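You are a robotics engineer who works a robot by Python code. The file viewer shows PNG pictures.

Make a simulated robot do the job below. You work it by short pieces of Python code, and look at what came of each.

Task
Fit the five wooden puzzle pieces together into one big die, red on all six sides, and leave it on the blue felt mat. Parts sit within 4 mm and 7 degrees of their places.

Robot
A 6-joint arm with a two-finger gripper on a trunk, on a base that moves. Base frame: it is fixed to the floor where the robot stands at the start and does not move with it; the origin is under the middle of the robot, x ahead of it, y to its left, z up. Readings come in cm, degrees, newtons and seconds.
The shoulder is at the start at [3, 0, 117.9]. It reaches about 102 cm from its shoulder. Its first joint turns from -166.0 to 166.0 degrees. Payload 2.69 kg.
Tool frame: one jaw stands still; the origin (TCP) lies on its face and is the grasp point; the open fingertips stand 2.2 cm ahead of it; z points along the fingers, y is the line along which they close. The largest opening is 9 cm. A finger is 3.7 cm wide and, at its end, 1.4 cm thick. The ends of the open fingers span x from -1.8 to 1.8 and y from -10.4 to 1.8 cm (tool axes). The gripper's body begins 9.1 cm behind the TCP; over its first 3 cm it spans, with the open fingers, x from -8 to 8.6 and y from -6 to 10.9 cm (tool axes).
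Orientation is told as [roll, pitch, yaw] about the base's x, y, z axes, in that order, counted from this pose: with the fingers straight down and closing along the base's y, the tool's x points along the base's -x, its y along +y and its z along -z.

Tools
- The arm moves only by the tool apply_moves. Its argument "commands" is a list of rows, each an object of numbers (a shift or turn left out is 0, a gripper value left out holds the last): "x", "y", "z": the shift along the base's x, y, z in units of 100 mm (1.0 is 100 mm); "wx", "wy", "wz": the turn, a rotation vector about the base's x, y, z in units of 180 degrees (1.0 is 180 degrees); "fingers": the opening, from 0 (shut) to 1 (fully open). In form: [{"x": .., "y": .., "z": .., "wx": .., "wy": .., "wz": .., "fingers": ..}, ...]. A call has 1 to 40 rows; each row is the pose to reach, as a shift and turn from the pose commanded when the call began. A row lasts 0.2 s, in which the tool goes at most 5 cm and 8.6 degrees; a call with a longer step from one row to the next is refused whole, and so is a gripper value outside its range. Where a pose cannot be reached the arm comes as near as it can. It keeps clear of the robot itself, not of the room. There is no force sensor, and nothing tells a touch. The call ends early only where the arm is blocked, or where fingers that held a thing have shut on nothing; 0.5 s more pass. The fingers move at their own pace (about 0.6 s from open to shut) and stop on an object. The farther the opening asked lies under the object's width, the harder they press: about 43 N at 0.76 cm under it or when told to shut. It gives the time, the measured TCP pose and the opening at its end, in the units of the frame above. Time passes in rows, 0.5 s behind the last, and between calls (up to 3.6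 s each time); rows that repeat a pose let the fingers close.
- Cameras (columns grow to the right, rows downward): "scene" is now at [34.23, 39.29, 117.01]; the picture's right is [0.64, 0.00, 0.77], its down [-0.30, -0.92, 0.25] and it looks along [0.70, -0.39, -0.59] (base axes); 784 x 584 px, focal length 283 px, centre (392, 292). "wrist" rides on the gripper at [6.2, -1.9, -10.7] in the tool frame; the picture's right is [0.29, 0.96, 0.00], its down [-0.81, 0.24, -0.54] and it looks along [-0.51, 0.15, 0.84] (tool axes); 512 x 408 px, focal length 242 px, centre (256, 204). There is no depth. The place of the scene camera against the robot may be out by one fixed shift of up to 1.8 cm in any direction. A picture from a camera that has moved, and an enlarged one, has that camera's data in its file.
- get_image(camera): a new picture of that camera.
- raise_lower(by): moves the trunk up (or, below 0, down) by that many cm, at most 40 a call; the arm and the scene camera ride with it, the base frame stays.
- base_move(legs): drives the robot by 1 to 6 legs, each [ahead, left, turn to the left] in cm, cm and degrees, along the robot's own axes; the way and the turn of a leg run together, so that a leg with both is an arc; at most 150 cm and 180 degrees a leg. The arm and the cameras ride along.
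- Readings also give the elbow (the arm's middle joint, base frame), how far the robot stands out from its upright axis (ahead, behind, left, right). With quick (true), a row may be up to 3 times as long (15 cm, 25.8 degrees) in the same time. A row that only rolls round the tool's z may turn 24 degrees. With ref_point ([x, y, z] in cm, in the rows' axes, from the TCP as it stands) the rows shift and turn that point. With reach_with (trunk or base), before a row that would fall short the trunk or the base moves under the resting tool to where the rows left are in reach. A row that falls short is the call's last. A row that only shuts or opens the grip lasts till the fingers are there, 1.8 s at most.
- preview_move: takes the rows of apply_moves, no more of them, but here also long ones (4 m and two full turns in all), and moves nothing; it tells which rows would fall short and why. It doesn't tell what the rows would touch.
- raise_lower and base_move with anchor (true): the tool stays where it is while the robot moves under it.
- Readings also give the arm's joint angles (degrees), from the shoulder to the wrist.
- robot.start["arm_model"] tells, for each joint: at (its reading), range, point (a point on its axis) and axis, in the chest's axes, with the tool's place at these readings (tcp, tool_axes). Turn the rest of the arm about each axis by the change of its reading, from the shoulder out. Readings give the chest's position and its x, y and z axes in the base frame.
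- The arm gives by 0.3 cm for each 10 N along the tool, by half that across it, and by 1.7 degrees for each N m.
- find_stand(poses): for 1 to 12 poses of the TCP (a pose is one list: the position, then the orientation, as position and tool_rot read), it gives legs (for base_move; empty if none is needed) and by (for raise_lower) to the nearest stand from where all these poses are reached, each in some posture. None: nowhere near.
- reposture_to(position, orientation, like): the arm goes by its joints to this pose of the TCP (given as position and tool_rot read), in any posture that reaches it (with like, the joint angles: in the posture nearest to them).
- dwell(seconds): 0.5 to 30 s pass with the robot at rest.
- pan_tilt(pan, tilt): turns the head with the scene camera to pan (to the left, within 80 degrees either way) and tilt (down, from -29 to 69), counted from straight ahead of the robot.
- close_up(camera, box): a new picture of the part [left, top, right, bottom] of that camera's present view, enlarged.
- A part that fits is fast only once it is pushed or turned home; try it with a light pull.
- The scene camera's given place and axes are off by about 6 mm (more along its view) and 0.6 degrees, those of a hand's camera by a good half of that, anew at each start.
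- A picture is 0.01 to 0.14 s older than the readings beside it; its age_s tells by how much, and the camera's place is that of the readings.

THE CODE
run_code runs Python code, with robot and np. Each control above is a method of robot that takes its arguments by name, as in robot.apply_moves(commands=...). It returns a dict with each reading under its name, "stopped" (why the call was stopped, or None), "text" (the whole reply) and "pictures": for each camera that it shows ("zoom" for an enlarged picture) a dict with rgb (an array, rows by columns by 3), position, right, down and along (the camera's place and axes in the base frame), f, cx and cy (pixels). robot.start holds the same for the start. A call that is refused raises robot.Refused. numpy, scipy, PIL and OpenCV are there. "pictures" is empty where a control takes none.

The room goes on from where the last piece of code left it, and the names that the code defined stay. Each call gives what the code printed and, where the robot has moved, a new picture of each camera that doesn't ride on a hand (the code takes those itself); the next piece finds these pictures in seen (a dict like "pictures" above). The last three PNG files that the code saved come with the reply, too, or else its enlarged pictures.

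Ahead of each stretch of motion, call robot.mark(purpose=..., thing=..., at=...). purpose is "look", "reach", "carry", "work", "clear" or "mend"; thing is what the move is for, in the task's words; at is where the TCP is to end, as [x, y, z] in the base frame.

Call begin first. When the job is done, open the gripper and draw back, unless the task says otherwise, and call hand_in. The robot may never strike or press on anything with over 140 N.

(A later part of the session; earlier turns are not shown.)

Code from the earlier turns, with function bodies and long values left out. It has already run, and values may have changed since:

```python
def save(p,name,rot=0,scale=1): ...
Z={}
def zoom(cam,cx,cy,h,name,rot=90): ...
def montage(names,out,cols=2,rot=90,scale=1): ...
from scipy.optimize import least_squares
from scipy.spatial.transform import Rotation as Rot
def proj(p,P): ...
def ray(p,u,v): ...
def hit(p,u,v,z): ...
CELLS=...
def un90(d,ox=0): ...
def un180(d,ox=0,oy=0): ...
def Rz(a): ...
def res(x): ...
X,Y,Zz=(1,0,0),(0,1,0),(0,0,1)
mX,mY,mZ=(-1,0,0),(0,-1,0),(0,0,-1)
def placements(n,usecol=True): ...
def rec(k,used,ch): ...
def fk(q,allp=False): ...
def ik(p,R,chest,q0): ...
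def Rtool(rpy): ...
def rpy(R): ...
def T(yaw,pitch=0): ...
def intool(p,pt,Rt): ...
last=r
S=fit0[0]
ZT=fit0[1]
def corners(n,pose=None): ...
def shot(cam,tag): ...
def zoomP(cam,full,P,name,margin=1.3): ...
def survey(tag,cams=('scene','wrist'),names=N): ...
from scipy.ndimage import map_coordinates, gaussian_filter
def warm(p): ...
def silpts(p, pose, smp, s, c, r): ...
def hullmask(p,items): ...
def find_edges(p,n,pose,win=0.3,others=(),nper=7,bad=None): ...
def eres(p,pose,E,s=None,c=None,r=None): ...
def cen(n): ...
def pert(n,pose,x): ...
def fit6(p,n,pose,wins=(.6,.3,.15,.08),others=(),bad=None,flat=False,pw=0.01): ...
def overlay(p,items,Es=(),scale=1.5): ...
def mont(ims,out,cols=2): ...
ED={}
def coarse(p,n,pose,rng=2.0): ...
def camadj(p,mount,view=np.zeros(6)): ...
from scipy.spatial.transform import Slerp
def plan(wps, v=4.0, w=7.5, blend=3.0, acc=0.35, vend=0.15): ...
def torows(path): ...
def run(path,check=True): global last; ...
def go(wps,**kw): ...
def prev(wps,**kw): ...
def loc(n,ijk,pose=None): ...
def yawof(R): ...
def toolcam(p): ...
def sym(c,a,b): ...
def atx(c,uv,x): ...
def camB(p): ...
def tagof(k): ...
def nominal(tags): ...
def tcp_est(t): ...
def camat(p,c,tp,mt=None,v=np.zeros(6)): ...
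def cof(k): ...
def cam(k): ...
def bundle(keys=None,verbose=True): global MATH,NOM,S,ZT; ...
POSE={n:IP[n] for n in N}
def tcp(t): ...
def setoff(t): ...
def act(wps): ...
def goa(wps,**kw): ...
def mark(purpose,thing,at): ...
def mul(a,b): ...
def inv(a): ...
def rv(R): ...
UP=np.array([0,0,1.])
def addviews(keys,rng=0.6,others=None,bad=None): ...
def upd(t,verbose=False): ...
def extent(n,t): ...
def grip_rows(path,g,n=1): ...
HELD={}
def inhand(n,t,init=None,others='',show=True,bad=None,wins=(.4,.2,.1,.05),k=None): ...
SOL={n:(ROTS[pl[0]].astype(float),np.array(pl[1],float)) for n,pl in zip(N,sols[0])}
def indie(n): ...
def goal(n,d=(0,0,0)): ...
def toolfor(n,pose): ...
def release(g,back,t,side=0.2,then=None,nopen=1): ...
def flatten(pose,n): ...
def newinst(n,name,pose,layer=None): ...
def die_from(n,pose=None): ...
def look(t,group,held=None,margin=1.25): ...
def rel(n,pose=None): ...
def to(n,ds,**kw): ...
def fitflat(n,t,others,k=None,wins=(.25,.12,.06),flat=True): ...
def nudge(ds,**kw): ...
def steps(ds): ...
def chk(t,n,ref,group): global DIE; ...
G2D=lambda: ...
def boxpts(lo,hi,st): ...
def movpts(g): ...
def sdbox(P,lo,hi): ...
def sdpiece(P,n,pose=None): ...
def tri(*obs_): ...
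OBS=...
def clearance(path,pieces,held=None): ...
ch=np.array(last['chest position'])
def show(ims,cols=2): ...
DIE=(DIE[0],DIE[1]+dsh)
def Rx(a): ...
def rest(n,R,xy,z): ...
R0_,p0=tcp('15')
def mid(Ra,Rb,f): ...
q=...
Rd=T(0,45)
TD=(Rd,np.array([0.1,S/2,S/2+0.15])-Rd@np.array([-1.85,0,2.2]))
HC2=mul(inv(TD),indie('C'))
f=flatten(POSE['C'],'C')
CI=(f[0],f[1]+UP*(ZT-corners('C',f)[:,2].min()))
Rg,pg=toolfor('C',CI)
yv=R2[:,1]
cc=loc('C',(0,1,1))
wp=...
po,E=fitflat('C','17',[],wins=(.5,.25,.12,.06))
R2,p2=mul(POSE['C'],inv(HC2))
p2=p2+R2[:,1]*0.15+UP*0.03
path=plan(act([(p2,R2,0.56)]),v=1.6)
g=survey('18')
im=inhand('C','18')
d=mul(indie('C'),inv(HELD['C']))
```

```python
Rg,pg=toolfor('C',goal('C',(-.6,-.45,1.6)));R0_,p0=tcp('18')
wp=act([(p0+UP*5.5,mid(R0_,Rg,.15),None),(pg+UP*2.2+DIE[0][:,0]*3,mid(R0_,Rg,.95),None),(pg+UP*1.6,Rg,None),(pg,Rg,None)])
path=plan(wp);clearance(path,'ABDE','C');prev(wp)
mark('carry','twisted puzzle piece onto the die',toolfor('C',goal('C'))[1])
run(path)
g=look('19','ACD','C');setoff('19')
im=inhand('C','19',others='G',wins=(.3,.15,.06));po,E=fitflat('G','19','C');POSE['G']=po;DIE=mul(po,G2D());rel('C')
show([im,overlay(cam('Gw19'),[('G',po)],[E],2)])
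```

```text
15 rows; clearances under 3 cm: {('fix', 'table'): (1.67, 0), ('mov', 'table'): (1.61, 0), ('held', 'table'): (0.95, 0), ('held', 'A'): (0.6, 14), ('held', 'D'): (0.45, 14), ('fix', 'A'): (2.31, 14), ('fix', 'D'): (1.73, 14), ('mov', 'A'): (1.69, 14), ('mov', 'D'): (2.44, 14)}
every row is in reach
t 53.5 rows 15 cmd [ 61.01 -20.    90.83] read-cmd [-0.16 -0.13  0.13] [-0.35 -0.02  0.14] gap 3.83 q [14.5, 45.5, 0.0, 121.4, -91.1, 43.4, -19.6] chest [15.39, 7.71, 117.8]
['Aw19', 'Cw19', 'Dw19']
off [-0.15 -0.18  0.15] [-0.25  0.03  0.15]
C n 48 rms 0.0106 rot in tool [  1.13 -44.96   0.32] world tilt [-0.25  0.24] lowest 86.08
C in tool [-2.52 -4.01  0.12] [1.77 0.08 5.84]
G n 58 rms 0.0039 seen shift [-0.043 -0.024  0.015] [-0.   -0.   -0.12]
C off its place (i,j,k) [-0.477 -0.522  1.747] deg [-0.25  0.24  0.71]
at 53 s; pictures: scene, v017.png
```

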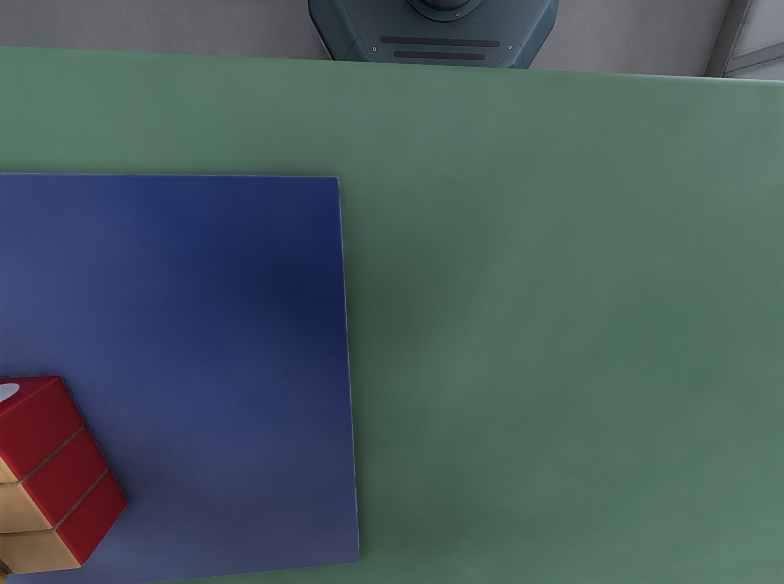

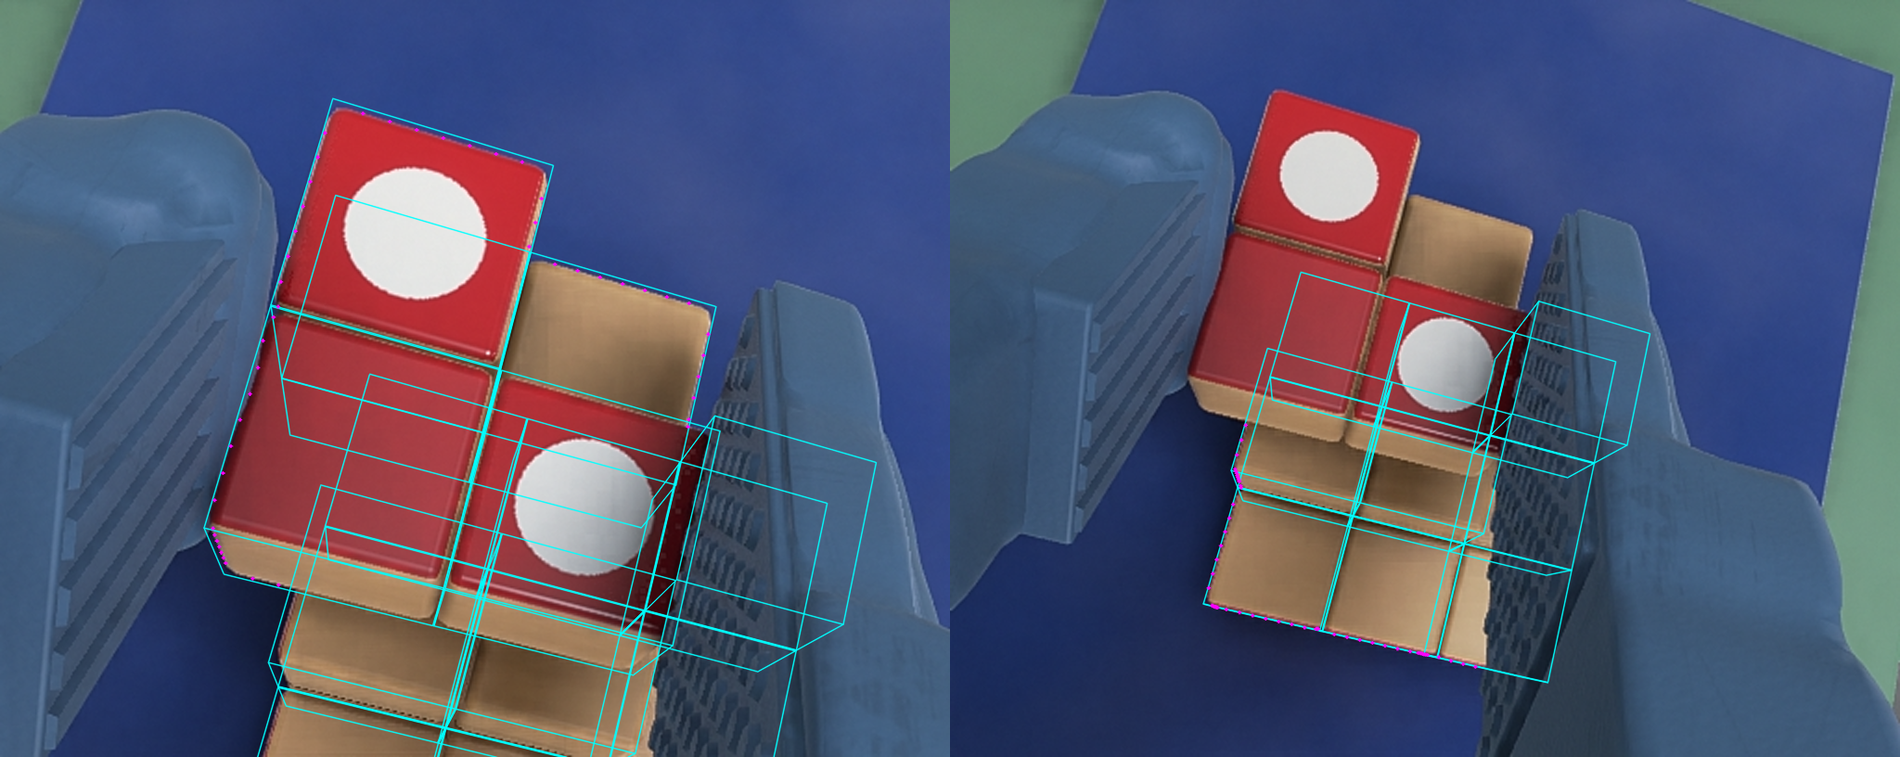

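```python
def chkG(t,n,group,flat=True):
    global DIE
    g=look(t,group,n);setoff(t)
    im=inhand(n,t,others='G',wins=(.3,.15,.06));po,E=fitflat('G',t,n,flat=flat);POSE['G']=po;DIE=mul(po,G2D());rel(n)
    show([im,overlay(cam('Gw'+t),[('G',po)],[E],2)])
to('C',[(-.17,-.17,.2)],v=0.8)
chkG('20','C','ACD')
```

```text
t 54.9 rows 5 cmd [ 60.68 -19.68  89.3 ] read-cmd [-0.18 -0.06  0.11] [ 0.1  -0.11  0.21] gap 3.83 q [14.3, 47.4, 0.0, 121.1, -91.8, 43.1, -17.6] chest [15.39, 7.71, 117.8]
['Aw20', 'Cw20', 'Dw20']
off [-0.21 -0.12  0.11] [ 0.14 -0.08  0.26]
C n 40 rms 0.0082 rot in tool [  2.11 -44.67   0.65] world tilt [-1.11 -0.11] lowest 84.36
C in tool [-2.59 -4.09  0.2 ] [1.76 0.07 5.96]
G n 48 rms 0.0041 seen shift [0.008 0.028 0.069] [-0.   -0.    0.01]
C off its place (i,j,k) [-0.156 -0.145 -0.008] deg [-1.11 -0.11  0.17]
at 55 s; pictures: scene, v018.png
```

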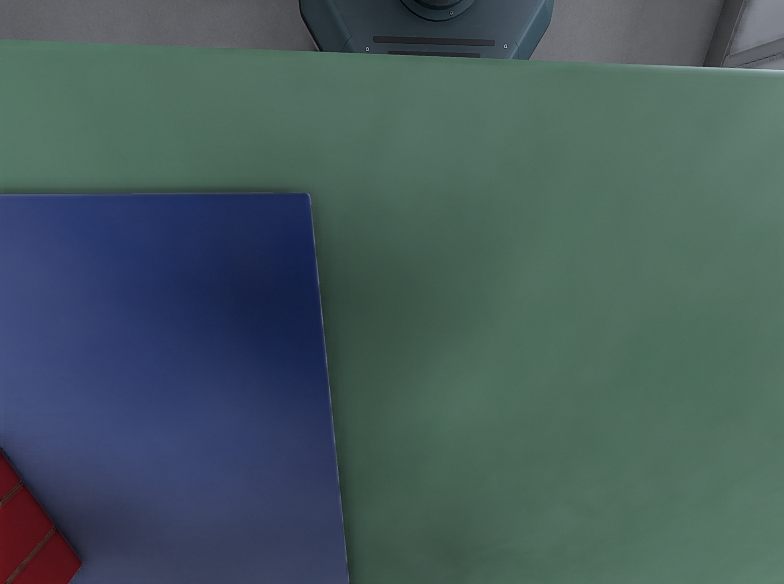

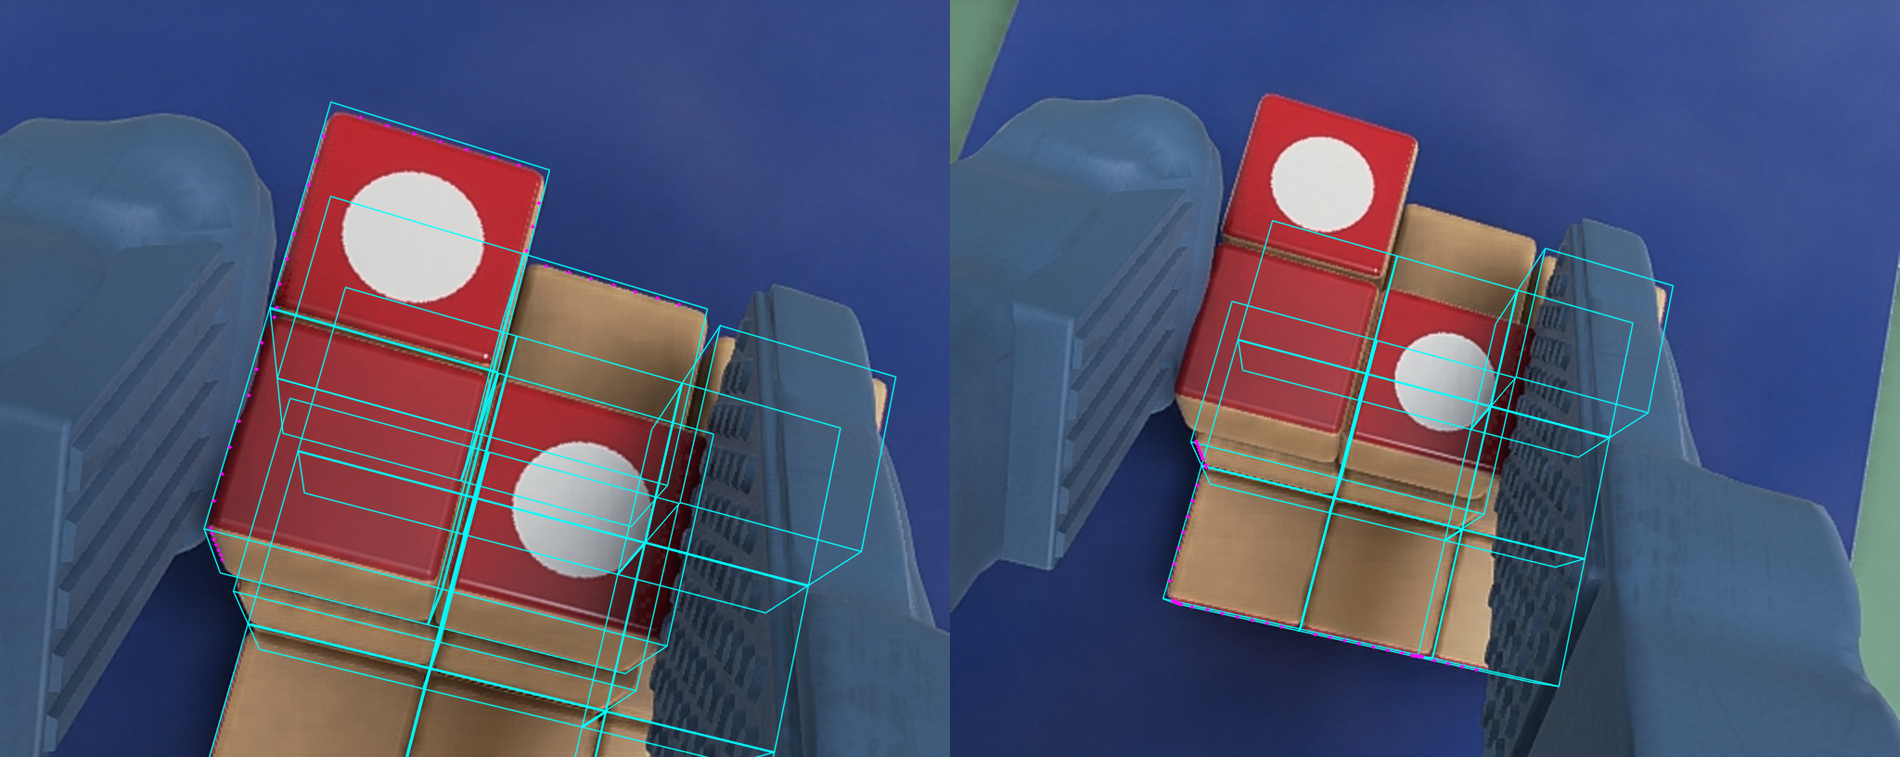

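```python
def face_hit(p,pose,cell,d,uv,lift=0.0):
    R,t=pose;c=R@((np.array(cell)+.5)*S+np.array(d)*(S/2+lift))+t;nrm=R@np.array(d,float)
    D=p['along']+np.outer((uv[:,0]-p['cx'])/p['f'],p['right'])+np.outer((uv[:,1]-p['cy'])/p['f'],p['down'])
    lam=((c-p['position'])@nrm)/(D@nrm);return p['position']+D*lam[:,None]-c
def pip_edges(p,pose,cell,d,rp=0.62):
    R,t=pose;c=R@((np.array(cell)+.5)*S+np.array(d)*S/2)+t;a=int(np.abs(d).argmax());e1,e2=R[:,(a+1)%3],R[:,(a+2)%3]
    G_=gaussian_filter(p['rgb'][...,1].astype(float),.7);out=[];rr=np.linspace(rp-.22,rp+.22,60)
    for th in np.linspace(0,2*np.pi,24,endpoint=False):
        uv=proj(p,c+np.outer(rr,np.cos(th)*e1+np.sin(th)*e2));v=map_coordinates(G_,[uv[:,1]-.5,uv[:,0]-.5],order=1)
        w=map_coordinates(warm(p),[uv[:,1]-.5,uv[:,0]-.5],order=1)
        if w[-8:].mean()<15 or abs(w[:8].mean())>22: continue
        g=-np.diff(v);g=np.clip(g-.4*g.max(),0,None);out.append(((uv[1:]+uv[:-1])/2*g[:,None]).sum(0)/g.sum())
    return np.array(out).reshape(-1,2)
def fitpip(p,n,pose,pips,others=(),rp=None):
    for win in(.15,.06):
        E=find_edges(p,n,pose,win,others);PE=[pip_edges(p,pose,*f) for f in pips]
        def f(x):
            po=pert(n,pose,x[:6]);r_=rp or x[6]
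            return np.concatenate([eres(p,po,E)]+[np.linalg.norm(face_hit(p,po,*fc,uv),axis=1)-r_ for fc,uv in zip(pips,PE)]+[x[:6]*.01,[(x[6]-.62)*.01]])
        r=least_squares(f,np.r_[np.zeros(6),.62],loss='soft_l1',f_scale=.01);pose=pert(n,pose,r.x[:6])
    return pose,r.x[6],np.sqrt(np.mean(r.fun**2)),PE
PIPC=[((1,1,0),mZ),((0,0,0),mZ)]
for t in('18','19','20'):
    p=cam('Cw'+t);po,rp,e,PE=fitpip(p,'C',mul(tcp(t),HELD['C']),PIPC,[('G',POSE['G'])] if t!='18' else [])
    h=mul(inv(tcp(t)),po);print(t,round(rp,3),round(e,4),(h[0]@cen('C')+h[1]).round(3),rv(h[0]@HC2[0].T).round(2),[((uv.mean(0)-[p['cx'],p['cy']])/p['f']*1000).round(1) for uv in PE],[len(u) for u in PE])
rel('C',po)
```

```text
18 0.606 0.014 [-0.833 -2.177  3.028] [ 0.81 -0.06  0.77] [array([-196.7, -221.5]), array([-87.3, -45. ])] [24, 24]
19 0.607 0.0075 [-0.809 -2.165  3.009] [0.63 0.09 0.6 ] [array([-196.3, -222.1]), array([-87. , -45.4])] [24, 24]
20 0.61 0.0059 [-0.829 -2.196  3.063] [1.51 0.33 1.23] [array([-196.2, -222. ]), array([-87. , -45.4])] [24, 24]
C off its place (i,j,k) [-0.152 -0.139 -0.002] deg [-0.9  -0.1   0.16]
at 55 s; pictures: none, as the robot has not moved
```

```python
def joint_inhand(n,views,pips=(),h=None,rp=0.607):
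    h=h or HELD[n]
    for win in(.15,.06):
        dat=[]
        for t,ot in views:
            p=cam(n+'w'+t);po=mul(tcp(t),h);dat.append((p,tcp(t),find_edges(p,n,po,win,[(m,POSE[m]) for m in ot]),[pip_edges(p,po,*f) for f in pips]))
        def f(x):
            out=[x*.01]
            for p,tp,E,PE in dat:
                po=mul(tp,pert(n,h,x));out+=[eres(p,po,E)]+[np.linalg.norm(face_hit(p,po,*fc,uv),axis=1)-rp for fc,uv in zip(pips,PE)]
            return np.concatenate(out)
        r=least_squares(f,np.zeros(6),loss='soft_l1',f_scale=.01);h=pert(n,h,r.x)
    print('joint rms',np.sqrt(np.mean(r.fun**2)).round(4),len(r.fun),'centre in tool',(h[0]@cen(n)+h[1]).round(3));HELD[n]=h;POSE[n]=mul(tcp(views[-1][0]),h);return h
h=joint_inhand('C',[('18',''),('19','G'),('20','G')],PIPC);print(rv(h[0]@HC2[0].T))
d,w_=rel('C');print(DIE[1])
assert np.abs(w_).max()<0.9 and -0.05<d[2]<0.3
steps([(-d[0]*.6,-d[1]*.6,0),(-d[0]+.02,-d[1]+.02,0),(-d[0]+.02,-d[1]+.02,-d[2]-.03)])
g=look('21','ACD','C');setoff('21');po,E=fitflat('G','21','C');POSE['G']=po;DIE=mul(po,G2D());rel('C')
show([overlay(cam('Cw21'),[('C',POSE['C'])],[],2),overlay(cam('Gw21'),[],[E],2)])
```

```text
joint rms 0.0115 298 centre in tool [-0.817 -2.171  3.018]
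[0.804523   0.11013041 0.71817865]
C off its place (i,j,k) [-0.129 -0.115  0.039] deg [-0.04 -0.32  0.03]
[ 61.28363829 -20.0002702   85.41363174]
t 55.7 rows 3 cmd [ 60.55 -19.53  89.23] read-cmd [-0.15 -0.17  0.06] [ 0.1  -0.11  0.41] gap 3.83 q [14.2, 47.4, 0.0, 121.4, -91.9, 43.1, -17.3] chest [15.38, 7.71, 117.8]
['Aw21', 'Cw21', 'Dw21']
off [-0.19 -0.15  0.13] [ 0.11 -0.05  0.35]
G n 50 rms 0.0052 seen shift [ 0.049 -0.027 -0.13 ] [-0.   -0.    0.16]
C off its place (i,j,k) [0.013 0.054 0.114] deg [-0.01 -0.29 -0.05]
at 56 s; pictures: scene, v019.png
```

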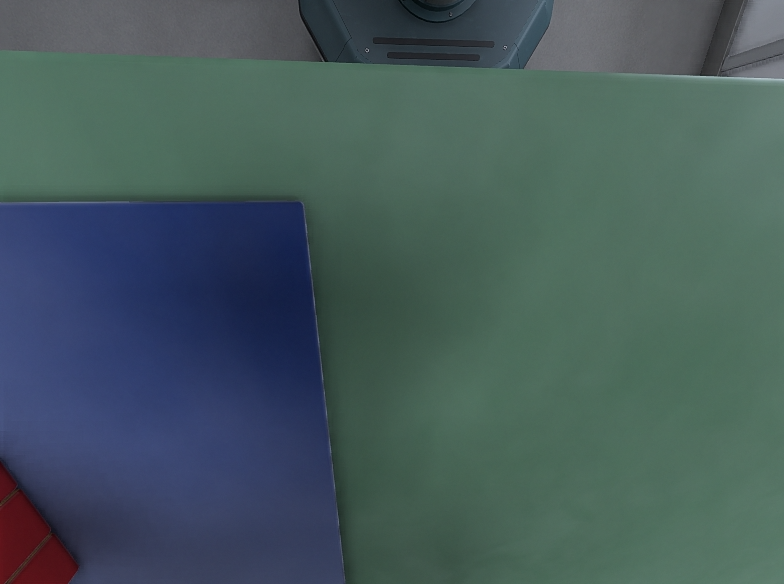

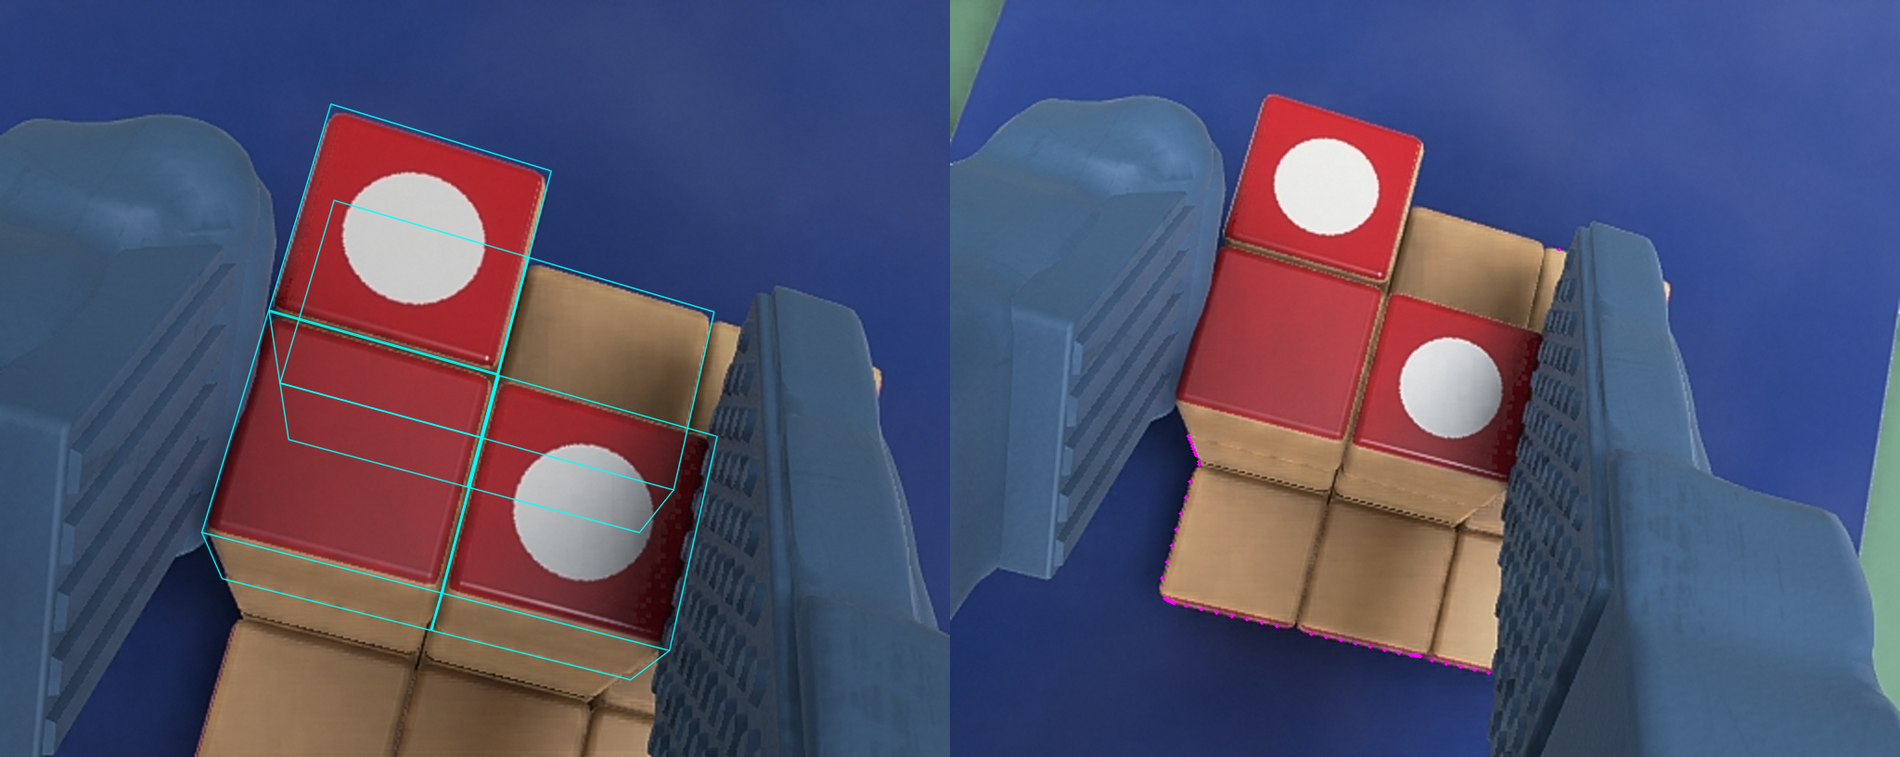

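```python
R,p=tcp('21');back=-R[:,2]*3.5+UP*2
mark('clear','twisted puzzle piece',p+back)
release(0.56,back,'21')
g=look('22','ACD');setoff('22')
def setG(names):
    CELLS['G']=[tuple((SOL[n][0]@np.array(c)+SOL[n][1]+1).round().astype(int)) for n in names for c in CELLS[n]]
po,E=fitflat('G','22','C');POSE['G']=po;DIE=mul(po,G2D())
po,rp,e,PE=fitpip(cam('Cw22'),'C',goal('C'),PIPC,[('G',POSE['G'])],rp=.607);POSE['C']=po;rel('C')
show([overlay(cam('Gw22'),[('C',POSE['C'])],[E],2),overlay(Z['w22'],[],[],2)])
```

```text
t 58.4 rows 7 cmd [ 60.19 -17.07  93.73] read-cmd [-0.13 -0.15  0.03] [ 0.1  -0.04 -0.16] gap 5.02 q [11.1, 40.7, 0.0, 124.2, -84.2, 44.0, -23.0] chest [15.37, 7.73, 117.8]
['Aw22', 'Cw22', 'Dw22']
off [-0.14 -0.13  0.14] [ 0.19 -0.03 -0.16]
G n 56 rms 0.024 seen shift [-0.024  0.001  0.032] [ 0. -0. -0.]
C off its place (i,j,k) [-0.02  -0.02  -0.066] deg [-0.58  0.24 -0.67]
at 58 s; pictures: scene, v020.png
```

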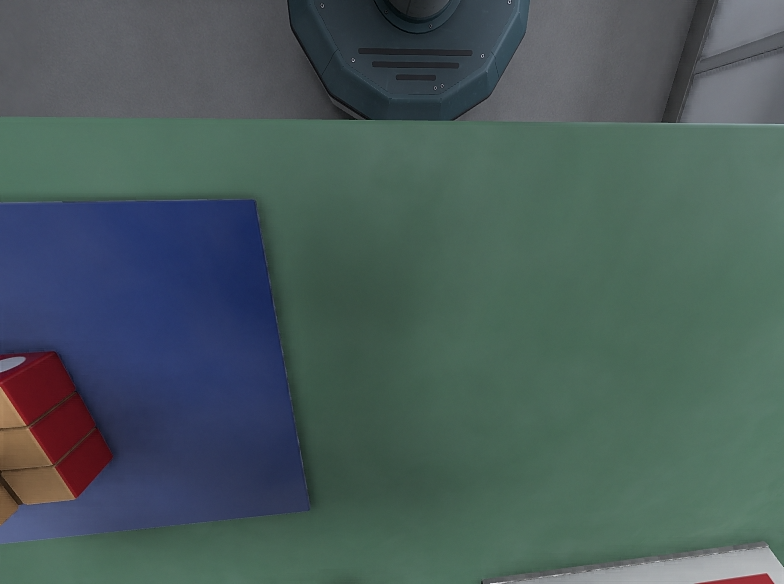

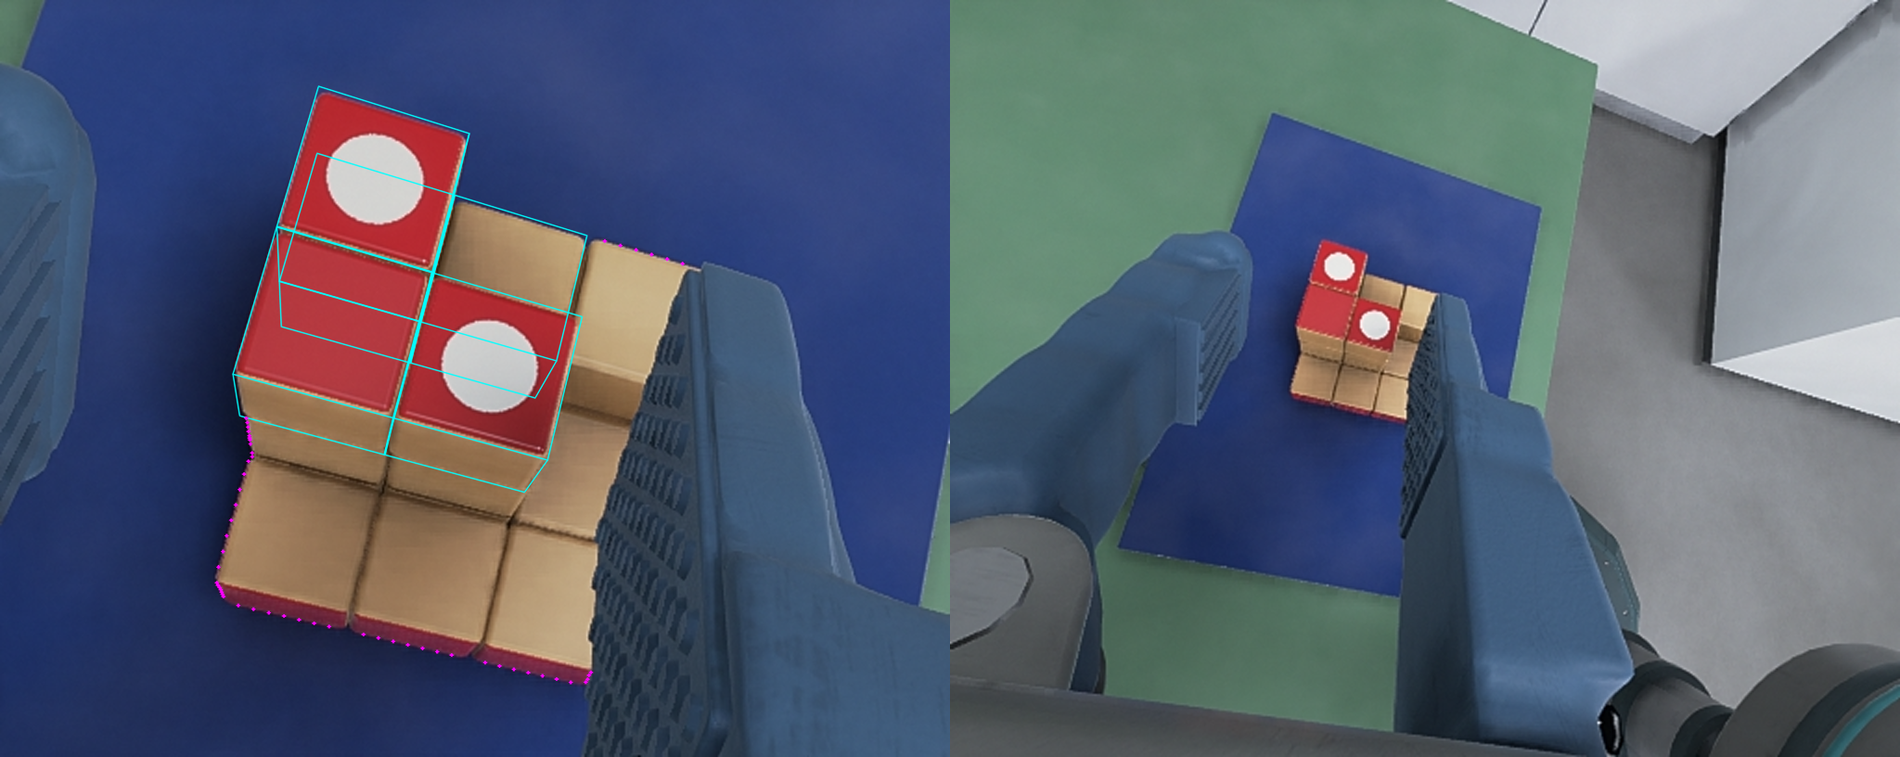

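```python
setG('ACD')
for n in 'AD': POSE[n]=goal(n)
RE=T(yawof(POSE['E'][0]));gp=loc('E',(2.02,1.2,1.0))+UP*2.45;pre=gp+UP*2.8;print(gp)
R0_,p0=tcp('22')
wp=act([(pre*.85+p0*.15+UP*3.5,mid(R0_,RE,.93),0.43),(pre,RE,0.43)])
path=plan(wp,blend=5);clearance(path+act([(gp,RE,.43)]),'ABCDE');prev(wp+act([(gp,RE,.43)]),blend=5)
mark('reach','long wooden puzzle piece',gp)
run(path)
g=survey('23');print(g)
addviews(['Ew23']);upd('23');extent('E','23')
for n in 'ACD': POSE[n]=goal(n)
show([overlay(cam('Ew23'),[('E',POSE['E'])],[ED['Ew23']],2),overlay(Z['w23'],[],[],2)])
```

```text
[ 81.88412878 -10.76312911  86.45374423]
19 rows; clearances under 3 cm: {('body', 'sign'): (0.13, 10), ('fix', 'E'): (0.25, 18), ('mov', 'E'): (1.43, 18), ('fix', 'table'): (2.33, 18), ('mov', 'table'): (2.3, 18)}
every row is in reach
t 62.5 rows 18 cmd [ 82.03 -10.63  89.11] read-cmd [-0.15 -0.22  0.05] [-0.05  0.24 -0.32] gap 3.85 q [16.1, 57.8, 0.0, 75.7, -0.4, 46.5, -1.0] chest [15.37, 7.76, 117.81]
['Ew23']
Ew23 89 0.0053; 
S,ZT,c,r,mat [ 1.998 82.006  0.005  0.145  0.329] [0.001 0.071 0.001 0.004 0.024] rms 0.4
wcam [  6.29  -1.75 -10.76] [0.02 0.02 0.07] [ 0.06  0.06 -0.19] s [-1.04  0.25  0.5 ] b [-0.78 -0.43 -0.07]
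view [ 0.01 -0.02  0.03] [0.   0.01 0.01]
off [-0.09 -0.19  0.1 ] [-0.03  0.25 -0.27]
E in tool [ 0.08 -2.34  3.21] [4.09 3.68 7.22]
at 62 s; pictures: scene, v021.png
```

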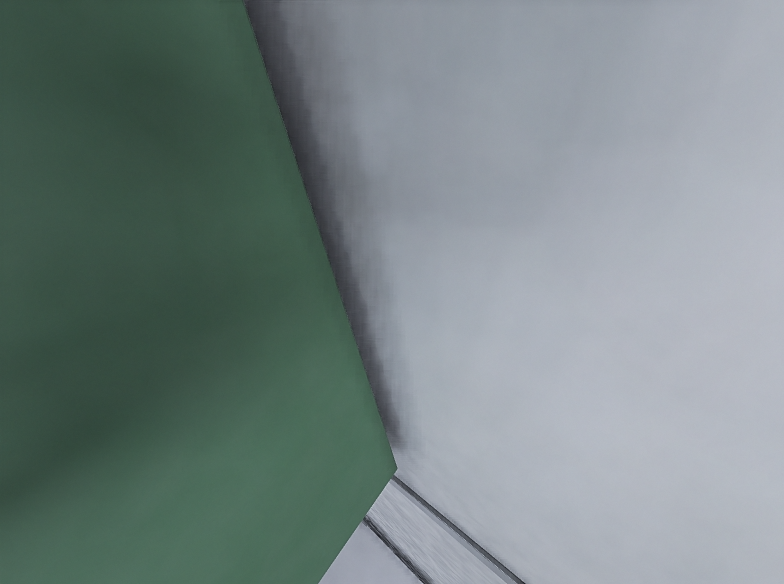

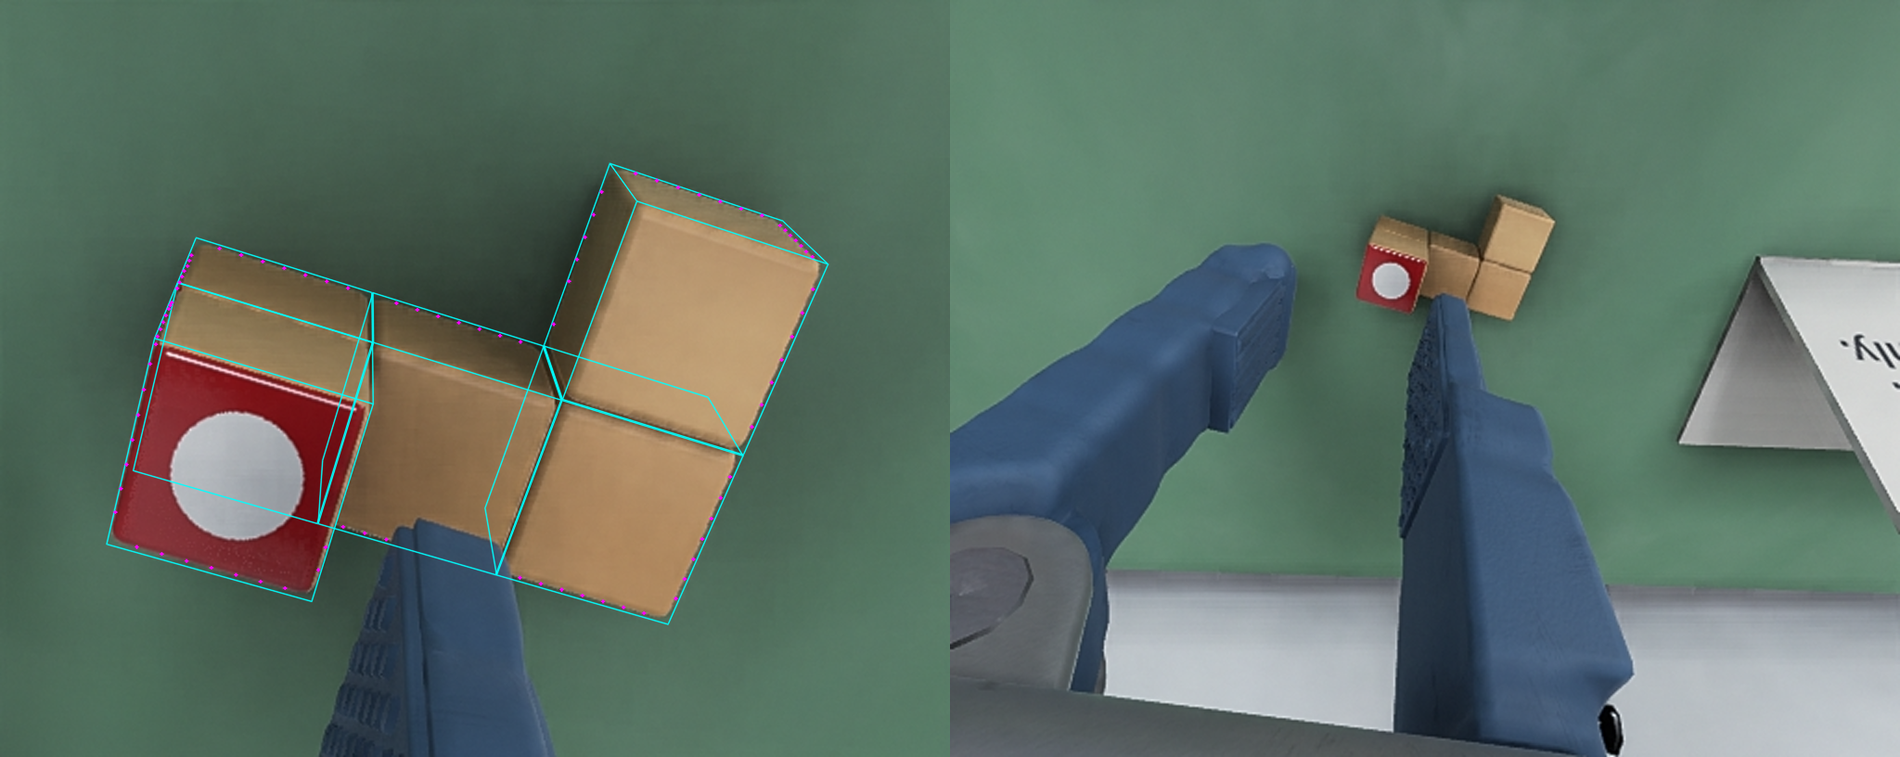

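```python
k=950/512
print('sign foot',hit(cam('w23'),(1759-950)/k,258/k,ZT).round(1),hit(cam('w23'),(1679-950)/k,443/k,ZT).round(1))
del OBS['sign']
for i in range(7): OBS['sign%d'%i]=((79.8+i*.95,2.2,70),(95 if i==0 else 82+i*1.0,27,ZT+2*(i+1)))
RE=T(yawof(POSE['E'][0]));gp=loc('E',(1.97,1.06,1.0))+UP*2.42
path=plan(act([(gp,RE,0.36)]),v=1.5);clearance(path,'ABCDE')
run(grip_rows(path,0.19))
g=survey('24');print(g);extent('E','24')
im=inhand('E','24');setoff('24');show([im,overlay(Z['w24'],[],[],2)])
```

```text
sign foot [80.5  2.7 82. ] [90.2  2.8 82. ]
5 rows; clearances under 3 cm: {('fix', 'E'): (0.12, 4), ('mov', 'E'): (0.94, 4), ('body', 'sign6'): (2.77, 2), ('mov', 'table'): (2.19, 4), ('fix', 'table'): (2.3, 4)}
t 64.4 rows 6 cmd [ 81.8  -10.81  86.33] read-cmd [-0.13 -0.24  0.1 ] [-0.1   0.37  0.06] gap 1.87 q [16.4, 60.1, 0.0, 75.9, -0.1, 44.0, -2.0] chest [15.37, 7.75, 117.81]
['Ew24']
E in tool [-0.16 -2.07  0.46] [3.85 3.95 4.47]
E n 91 rms 0.0085 rot in tool [ 0.57 -0.13  0.33] world tilt [0.15 0.6 ] lowest 82.02
E in tool [-0.11 -2.    0.39] [3.9  4.03 4.45]
off [-0.17 -0.22  0.14] [-0.05  0.39  0.1 ]
at 64 s; pictures: scene, v022.png
```

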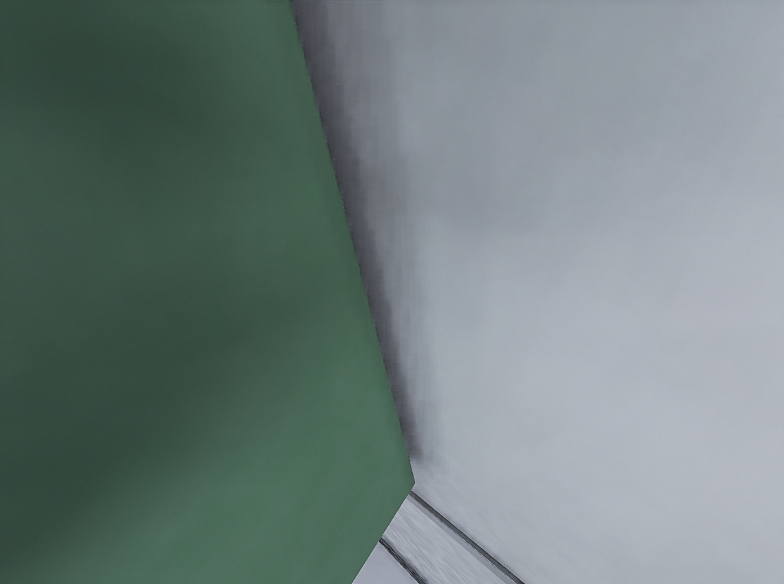

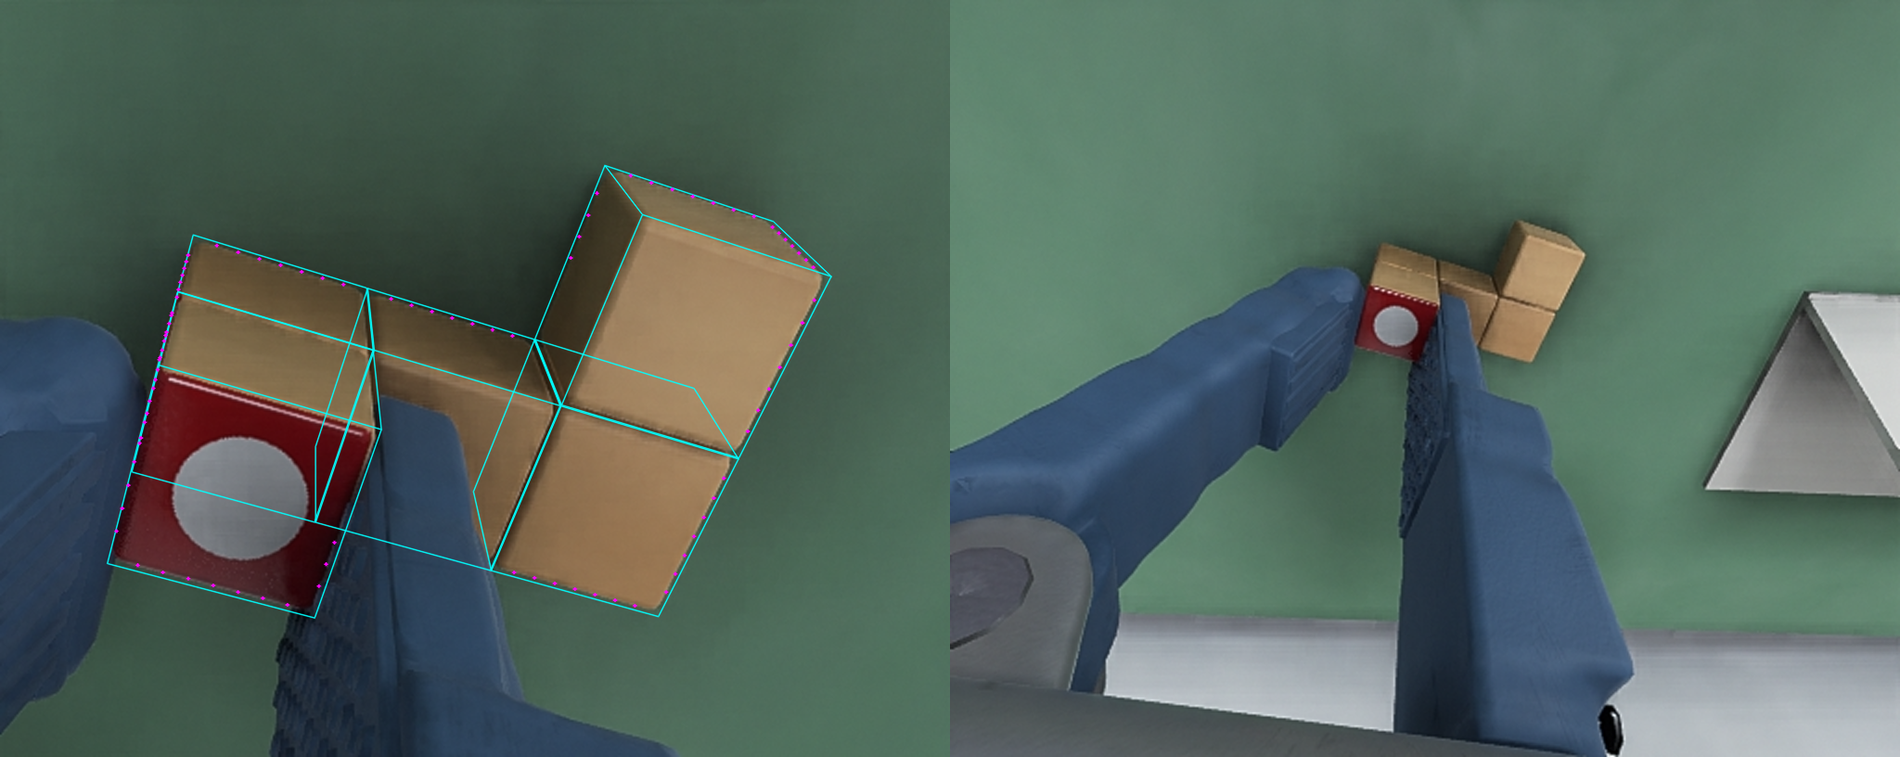

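```python
import io,contextlib
_cl=clearance
def clearance(path,pieces,held=None):
    b=io.StringIO()
    with contextlib.redirect_stdout(b): _cl(path,pieces,held)
    s=b.getvalue();print(s,end='');return eval(s[s.index('{'):])
Rg,pg=toolfor('E',goal('E',(1.1,.5,.8)));R0_,p0=tcp('24')
wp=act([(p0+UP*5+np.array([-1,-1,0]),mid(R0_,Rg,.02),None),(pg+UP*2.5+DIE[0][:,0]*2+DIE[0][:,1]*0,mid(R0_,Rg,.95),None),(pg,Rg,None)])
path=plan(wp);cl=clearance(path,'ABCD','E');prev(wp)
assert min(v[0] for k,v in cl.items() if k[0]=='held')>0.4 and min([3]+[v[0] for k,v in cl.items() if k[0]=='body'])>1.5
mark('carry','long puzzle piece onto the die',toolfor('E',goal('E'))[1])
run(path)
chkG('25','E','ACDE')
```

```text
18 rows; clearances under 3 cm: {('held', 'table'): (1.41, 0), ('held', 'A'): (0.8, 17), ('held', 'C'): (0.5, 17), ('held', 'D'): (0.5, 17), ('fix', 'C'): (1.16, 17), ('mov', 'C'): (1.17, 17), ('fix', 'A'): (1.61, 17), ('fix', 'D'): (1.54, 17), ('mov', 'A'): (1.54, 17), ('mov', 'D'): (1.94, 17), ('held', 'mat'): (2.88, 17)}
every row is in reach
t 68.5 rows 18 cmd [ 62.   -15.78  89.38] read-cmd [-0.25 -0.26  0.04] [-0.11  0.12 -0.49] gap 1.87 q [28.3, 41.7, 0.0, 112.9, -0.7, 25.5, -117.9] chest [15.36, 7.67, 117.85]
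['B25', 'Aw25', 'Cw25', 'Dw25', 'Ew25']
off [-0.23 -0.2   0.07] [-0.06  0.13 -0.43]
E n 64 rms 0.0127 rot in tool [ 0.65 -0.17  0.37] world tilt [-0.34 -0.02] lowest 85.04
E in tool [-0.11 -2.01  0.36] [3.91 4.03 4.44]
G n 65 rms 0.0145 seen shift [-0.008 -0.035  0.067] [-0.    0.   -0.42]
E off its place (i,j,k) [1.147 0.577 0.676] deg [-0.34 -0.02 -0.14]
at 68 s; pictures: scene, v023.png
```

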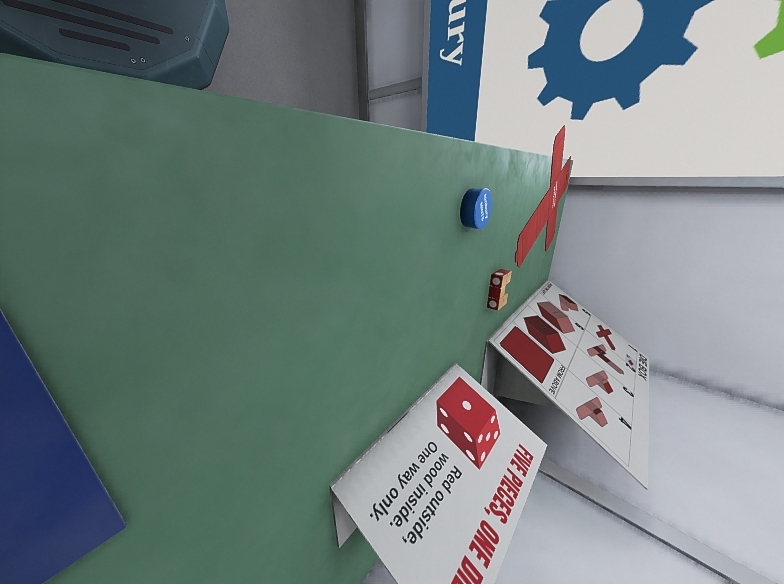

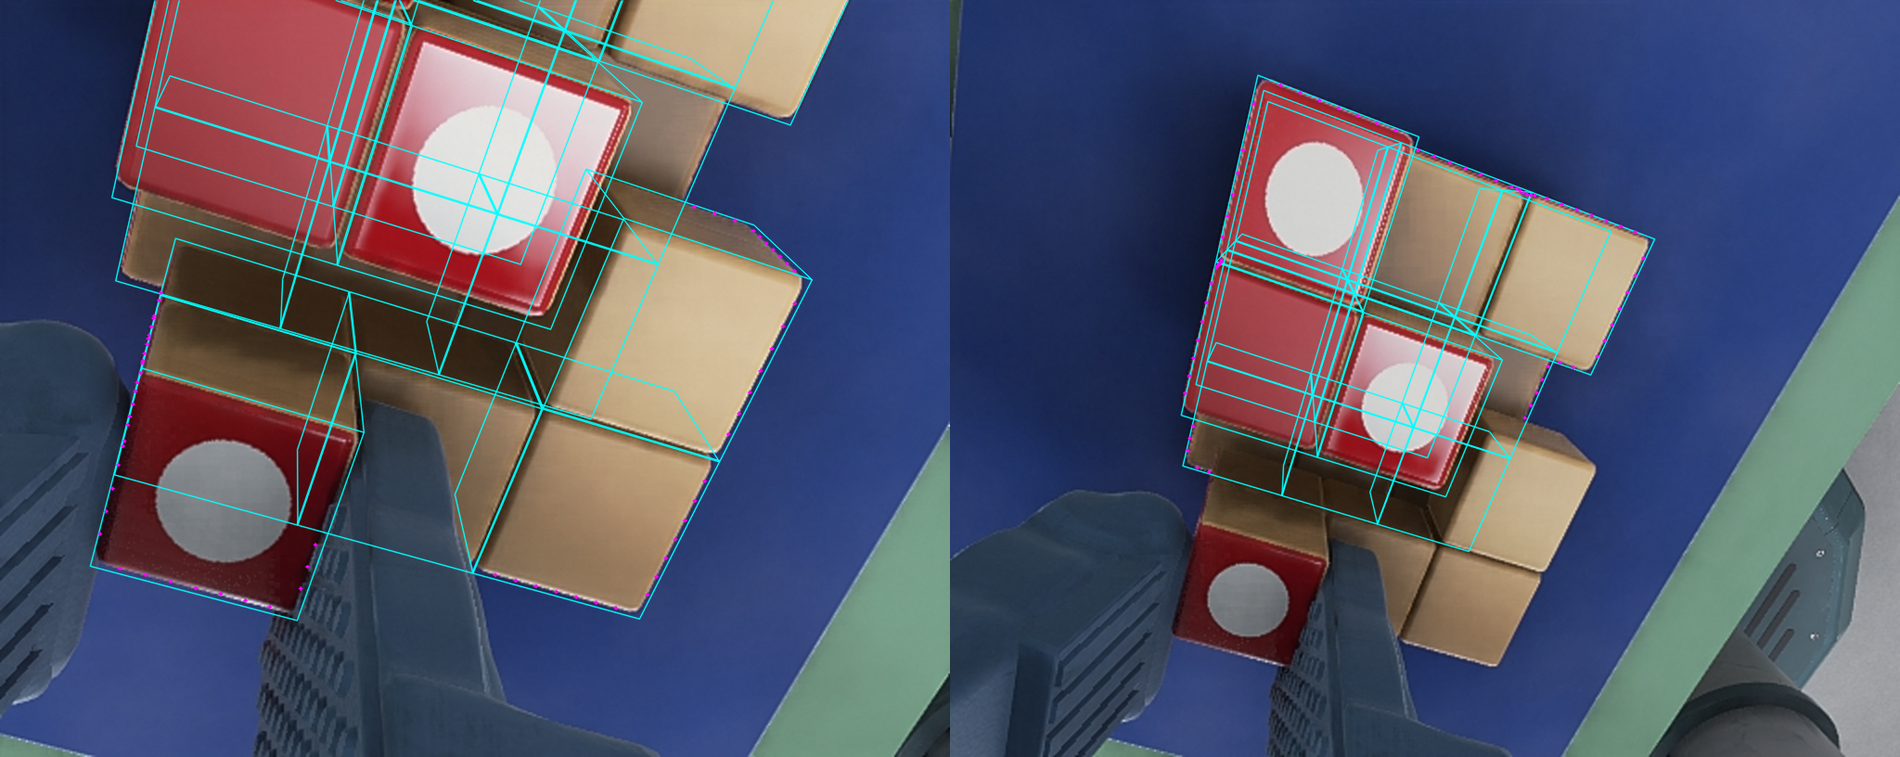

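```python
PIPE=[((1,0,1),Zz)]
joint_inhand('E',[('24',''),('25','G')],PIPE);rel('E')
to('E',[(.16,.16,.14)],v=0.7)
def chkG2(t,n,group):
    global DIE
    g=look(t,group,n);setoff(t);po,E=fitflat('G',t,n);POSE['G']=po;DIE=mul(po,G2D());out=rel(n)
    show([overlay(cam(n+'w'+t),[(n,POSE[n])],[],2),overlay(cam('Gw'+t),[],[E],2)]);return out
d,w_=chkG2('26','E','ACDE')
```

```text
joint rms 0.0094 209 centre in tool [1.306 1.017 3.015]
E off its place (i,j,k) [1.154 0.58  0.66 ] deg [-0.3   0.19 -0.09]
t 69.9 rows 5 cmd [ 62.43 -16.79  88.86] read-cmd [-0.16 -0.26  0.13] [-0.3  -0.08  0.11] gap 1.87 q [29.1, 43.0, 0.0, 111.0, -0.7, 26.1, -119.1] chest [15.36, 7.67, 117.85]
['B26', 'Aw26', 'Cw26', 'Dw26', 'Ew26']
off [-0.2  -0.24  0.1 ] [-0.26 -0.09  0.04]
G n 187 rms 0.0301 seen shift [0.035 0.011 0.105] [ 0.   -0.    0.23]
E off its place (i,j,k) [0.101 0.127 0.064] deg [-0.21  0.2   0.24]
at 70 s; pictures: scene, v024.png
```

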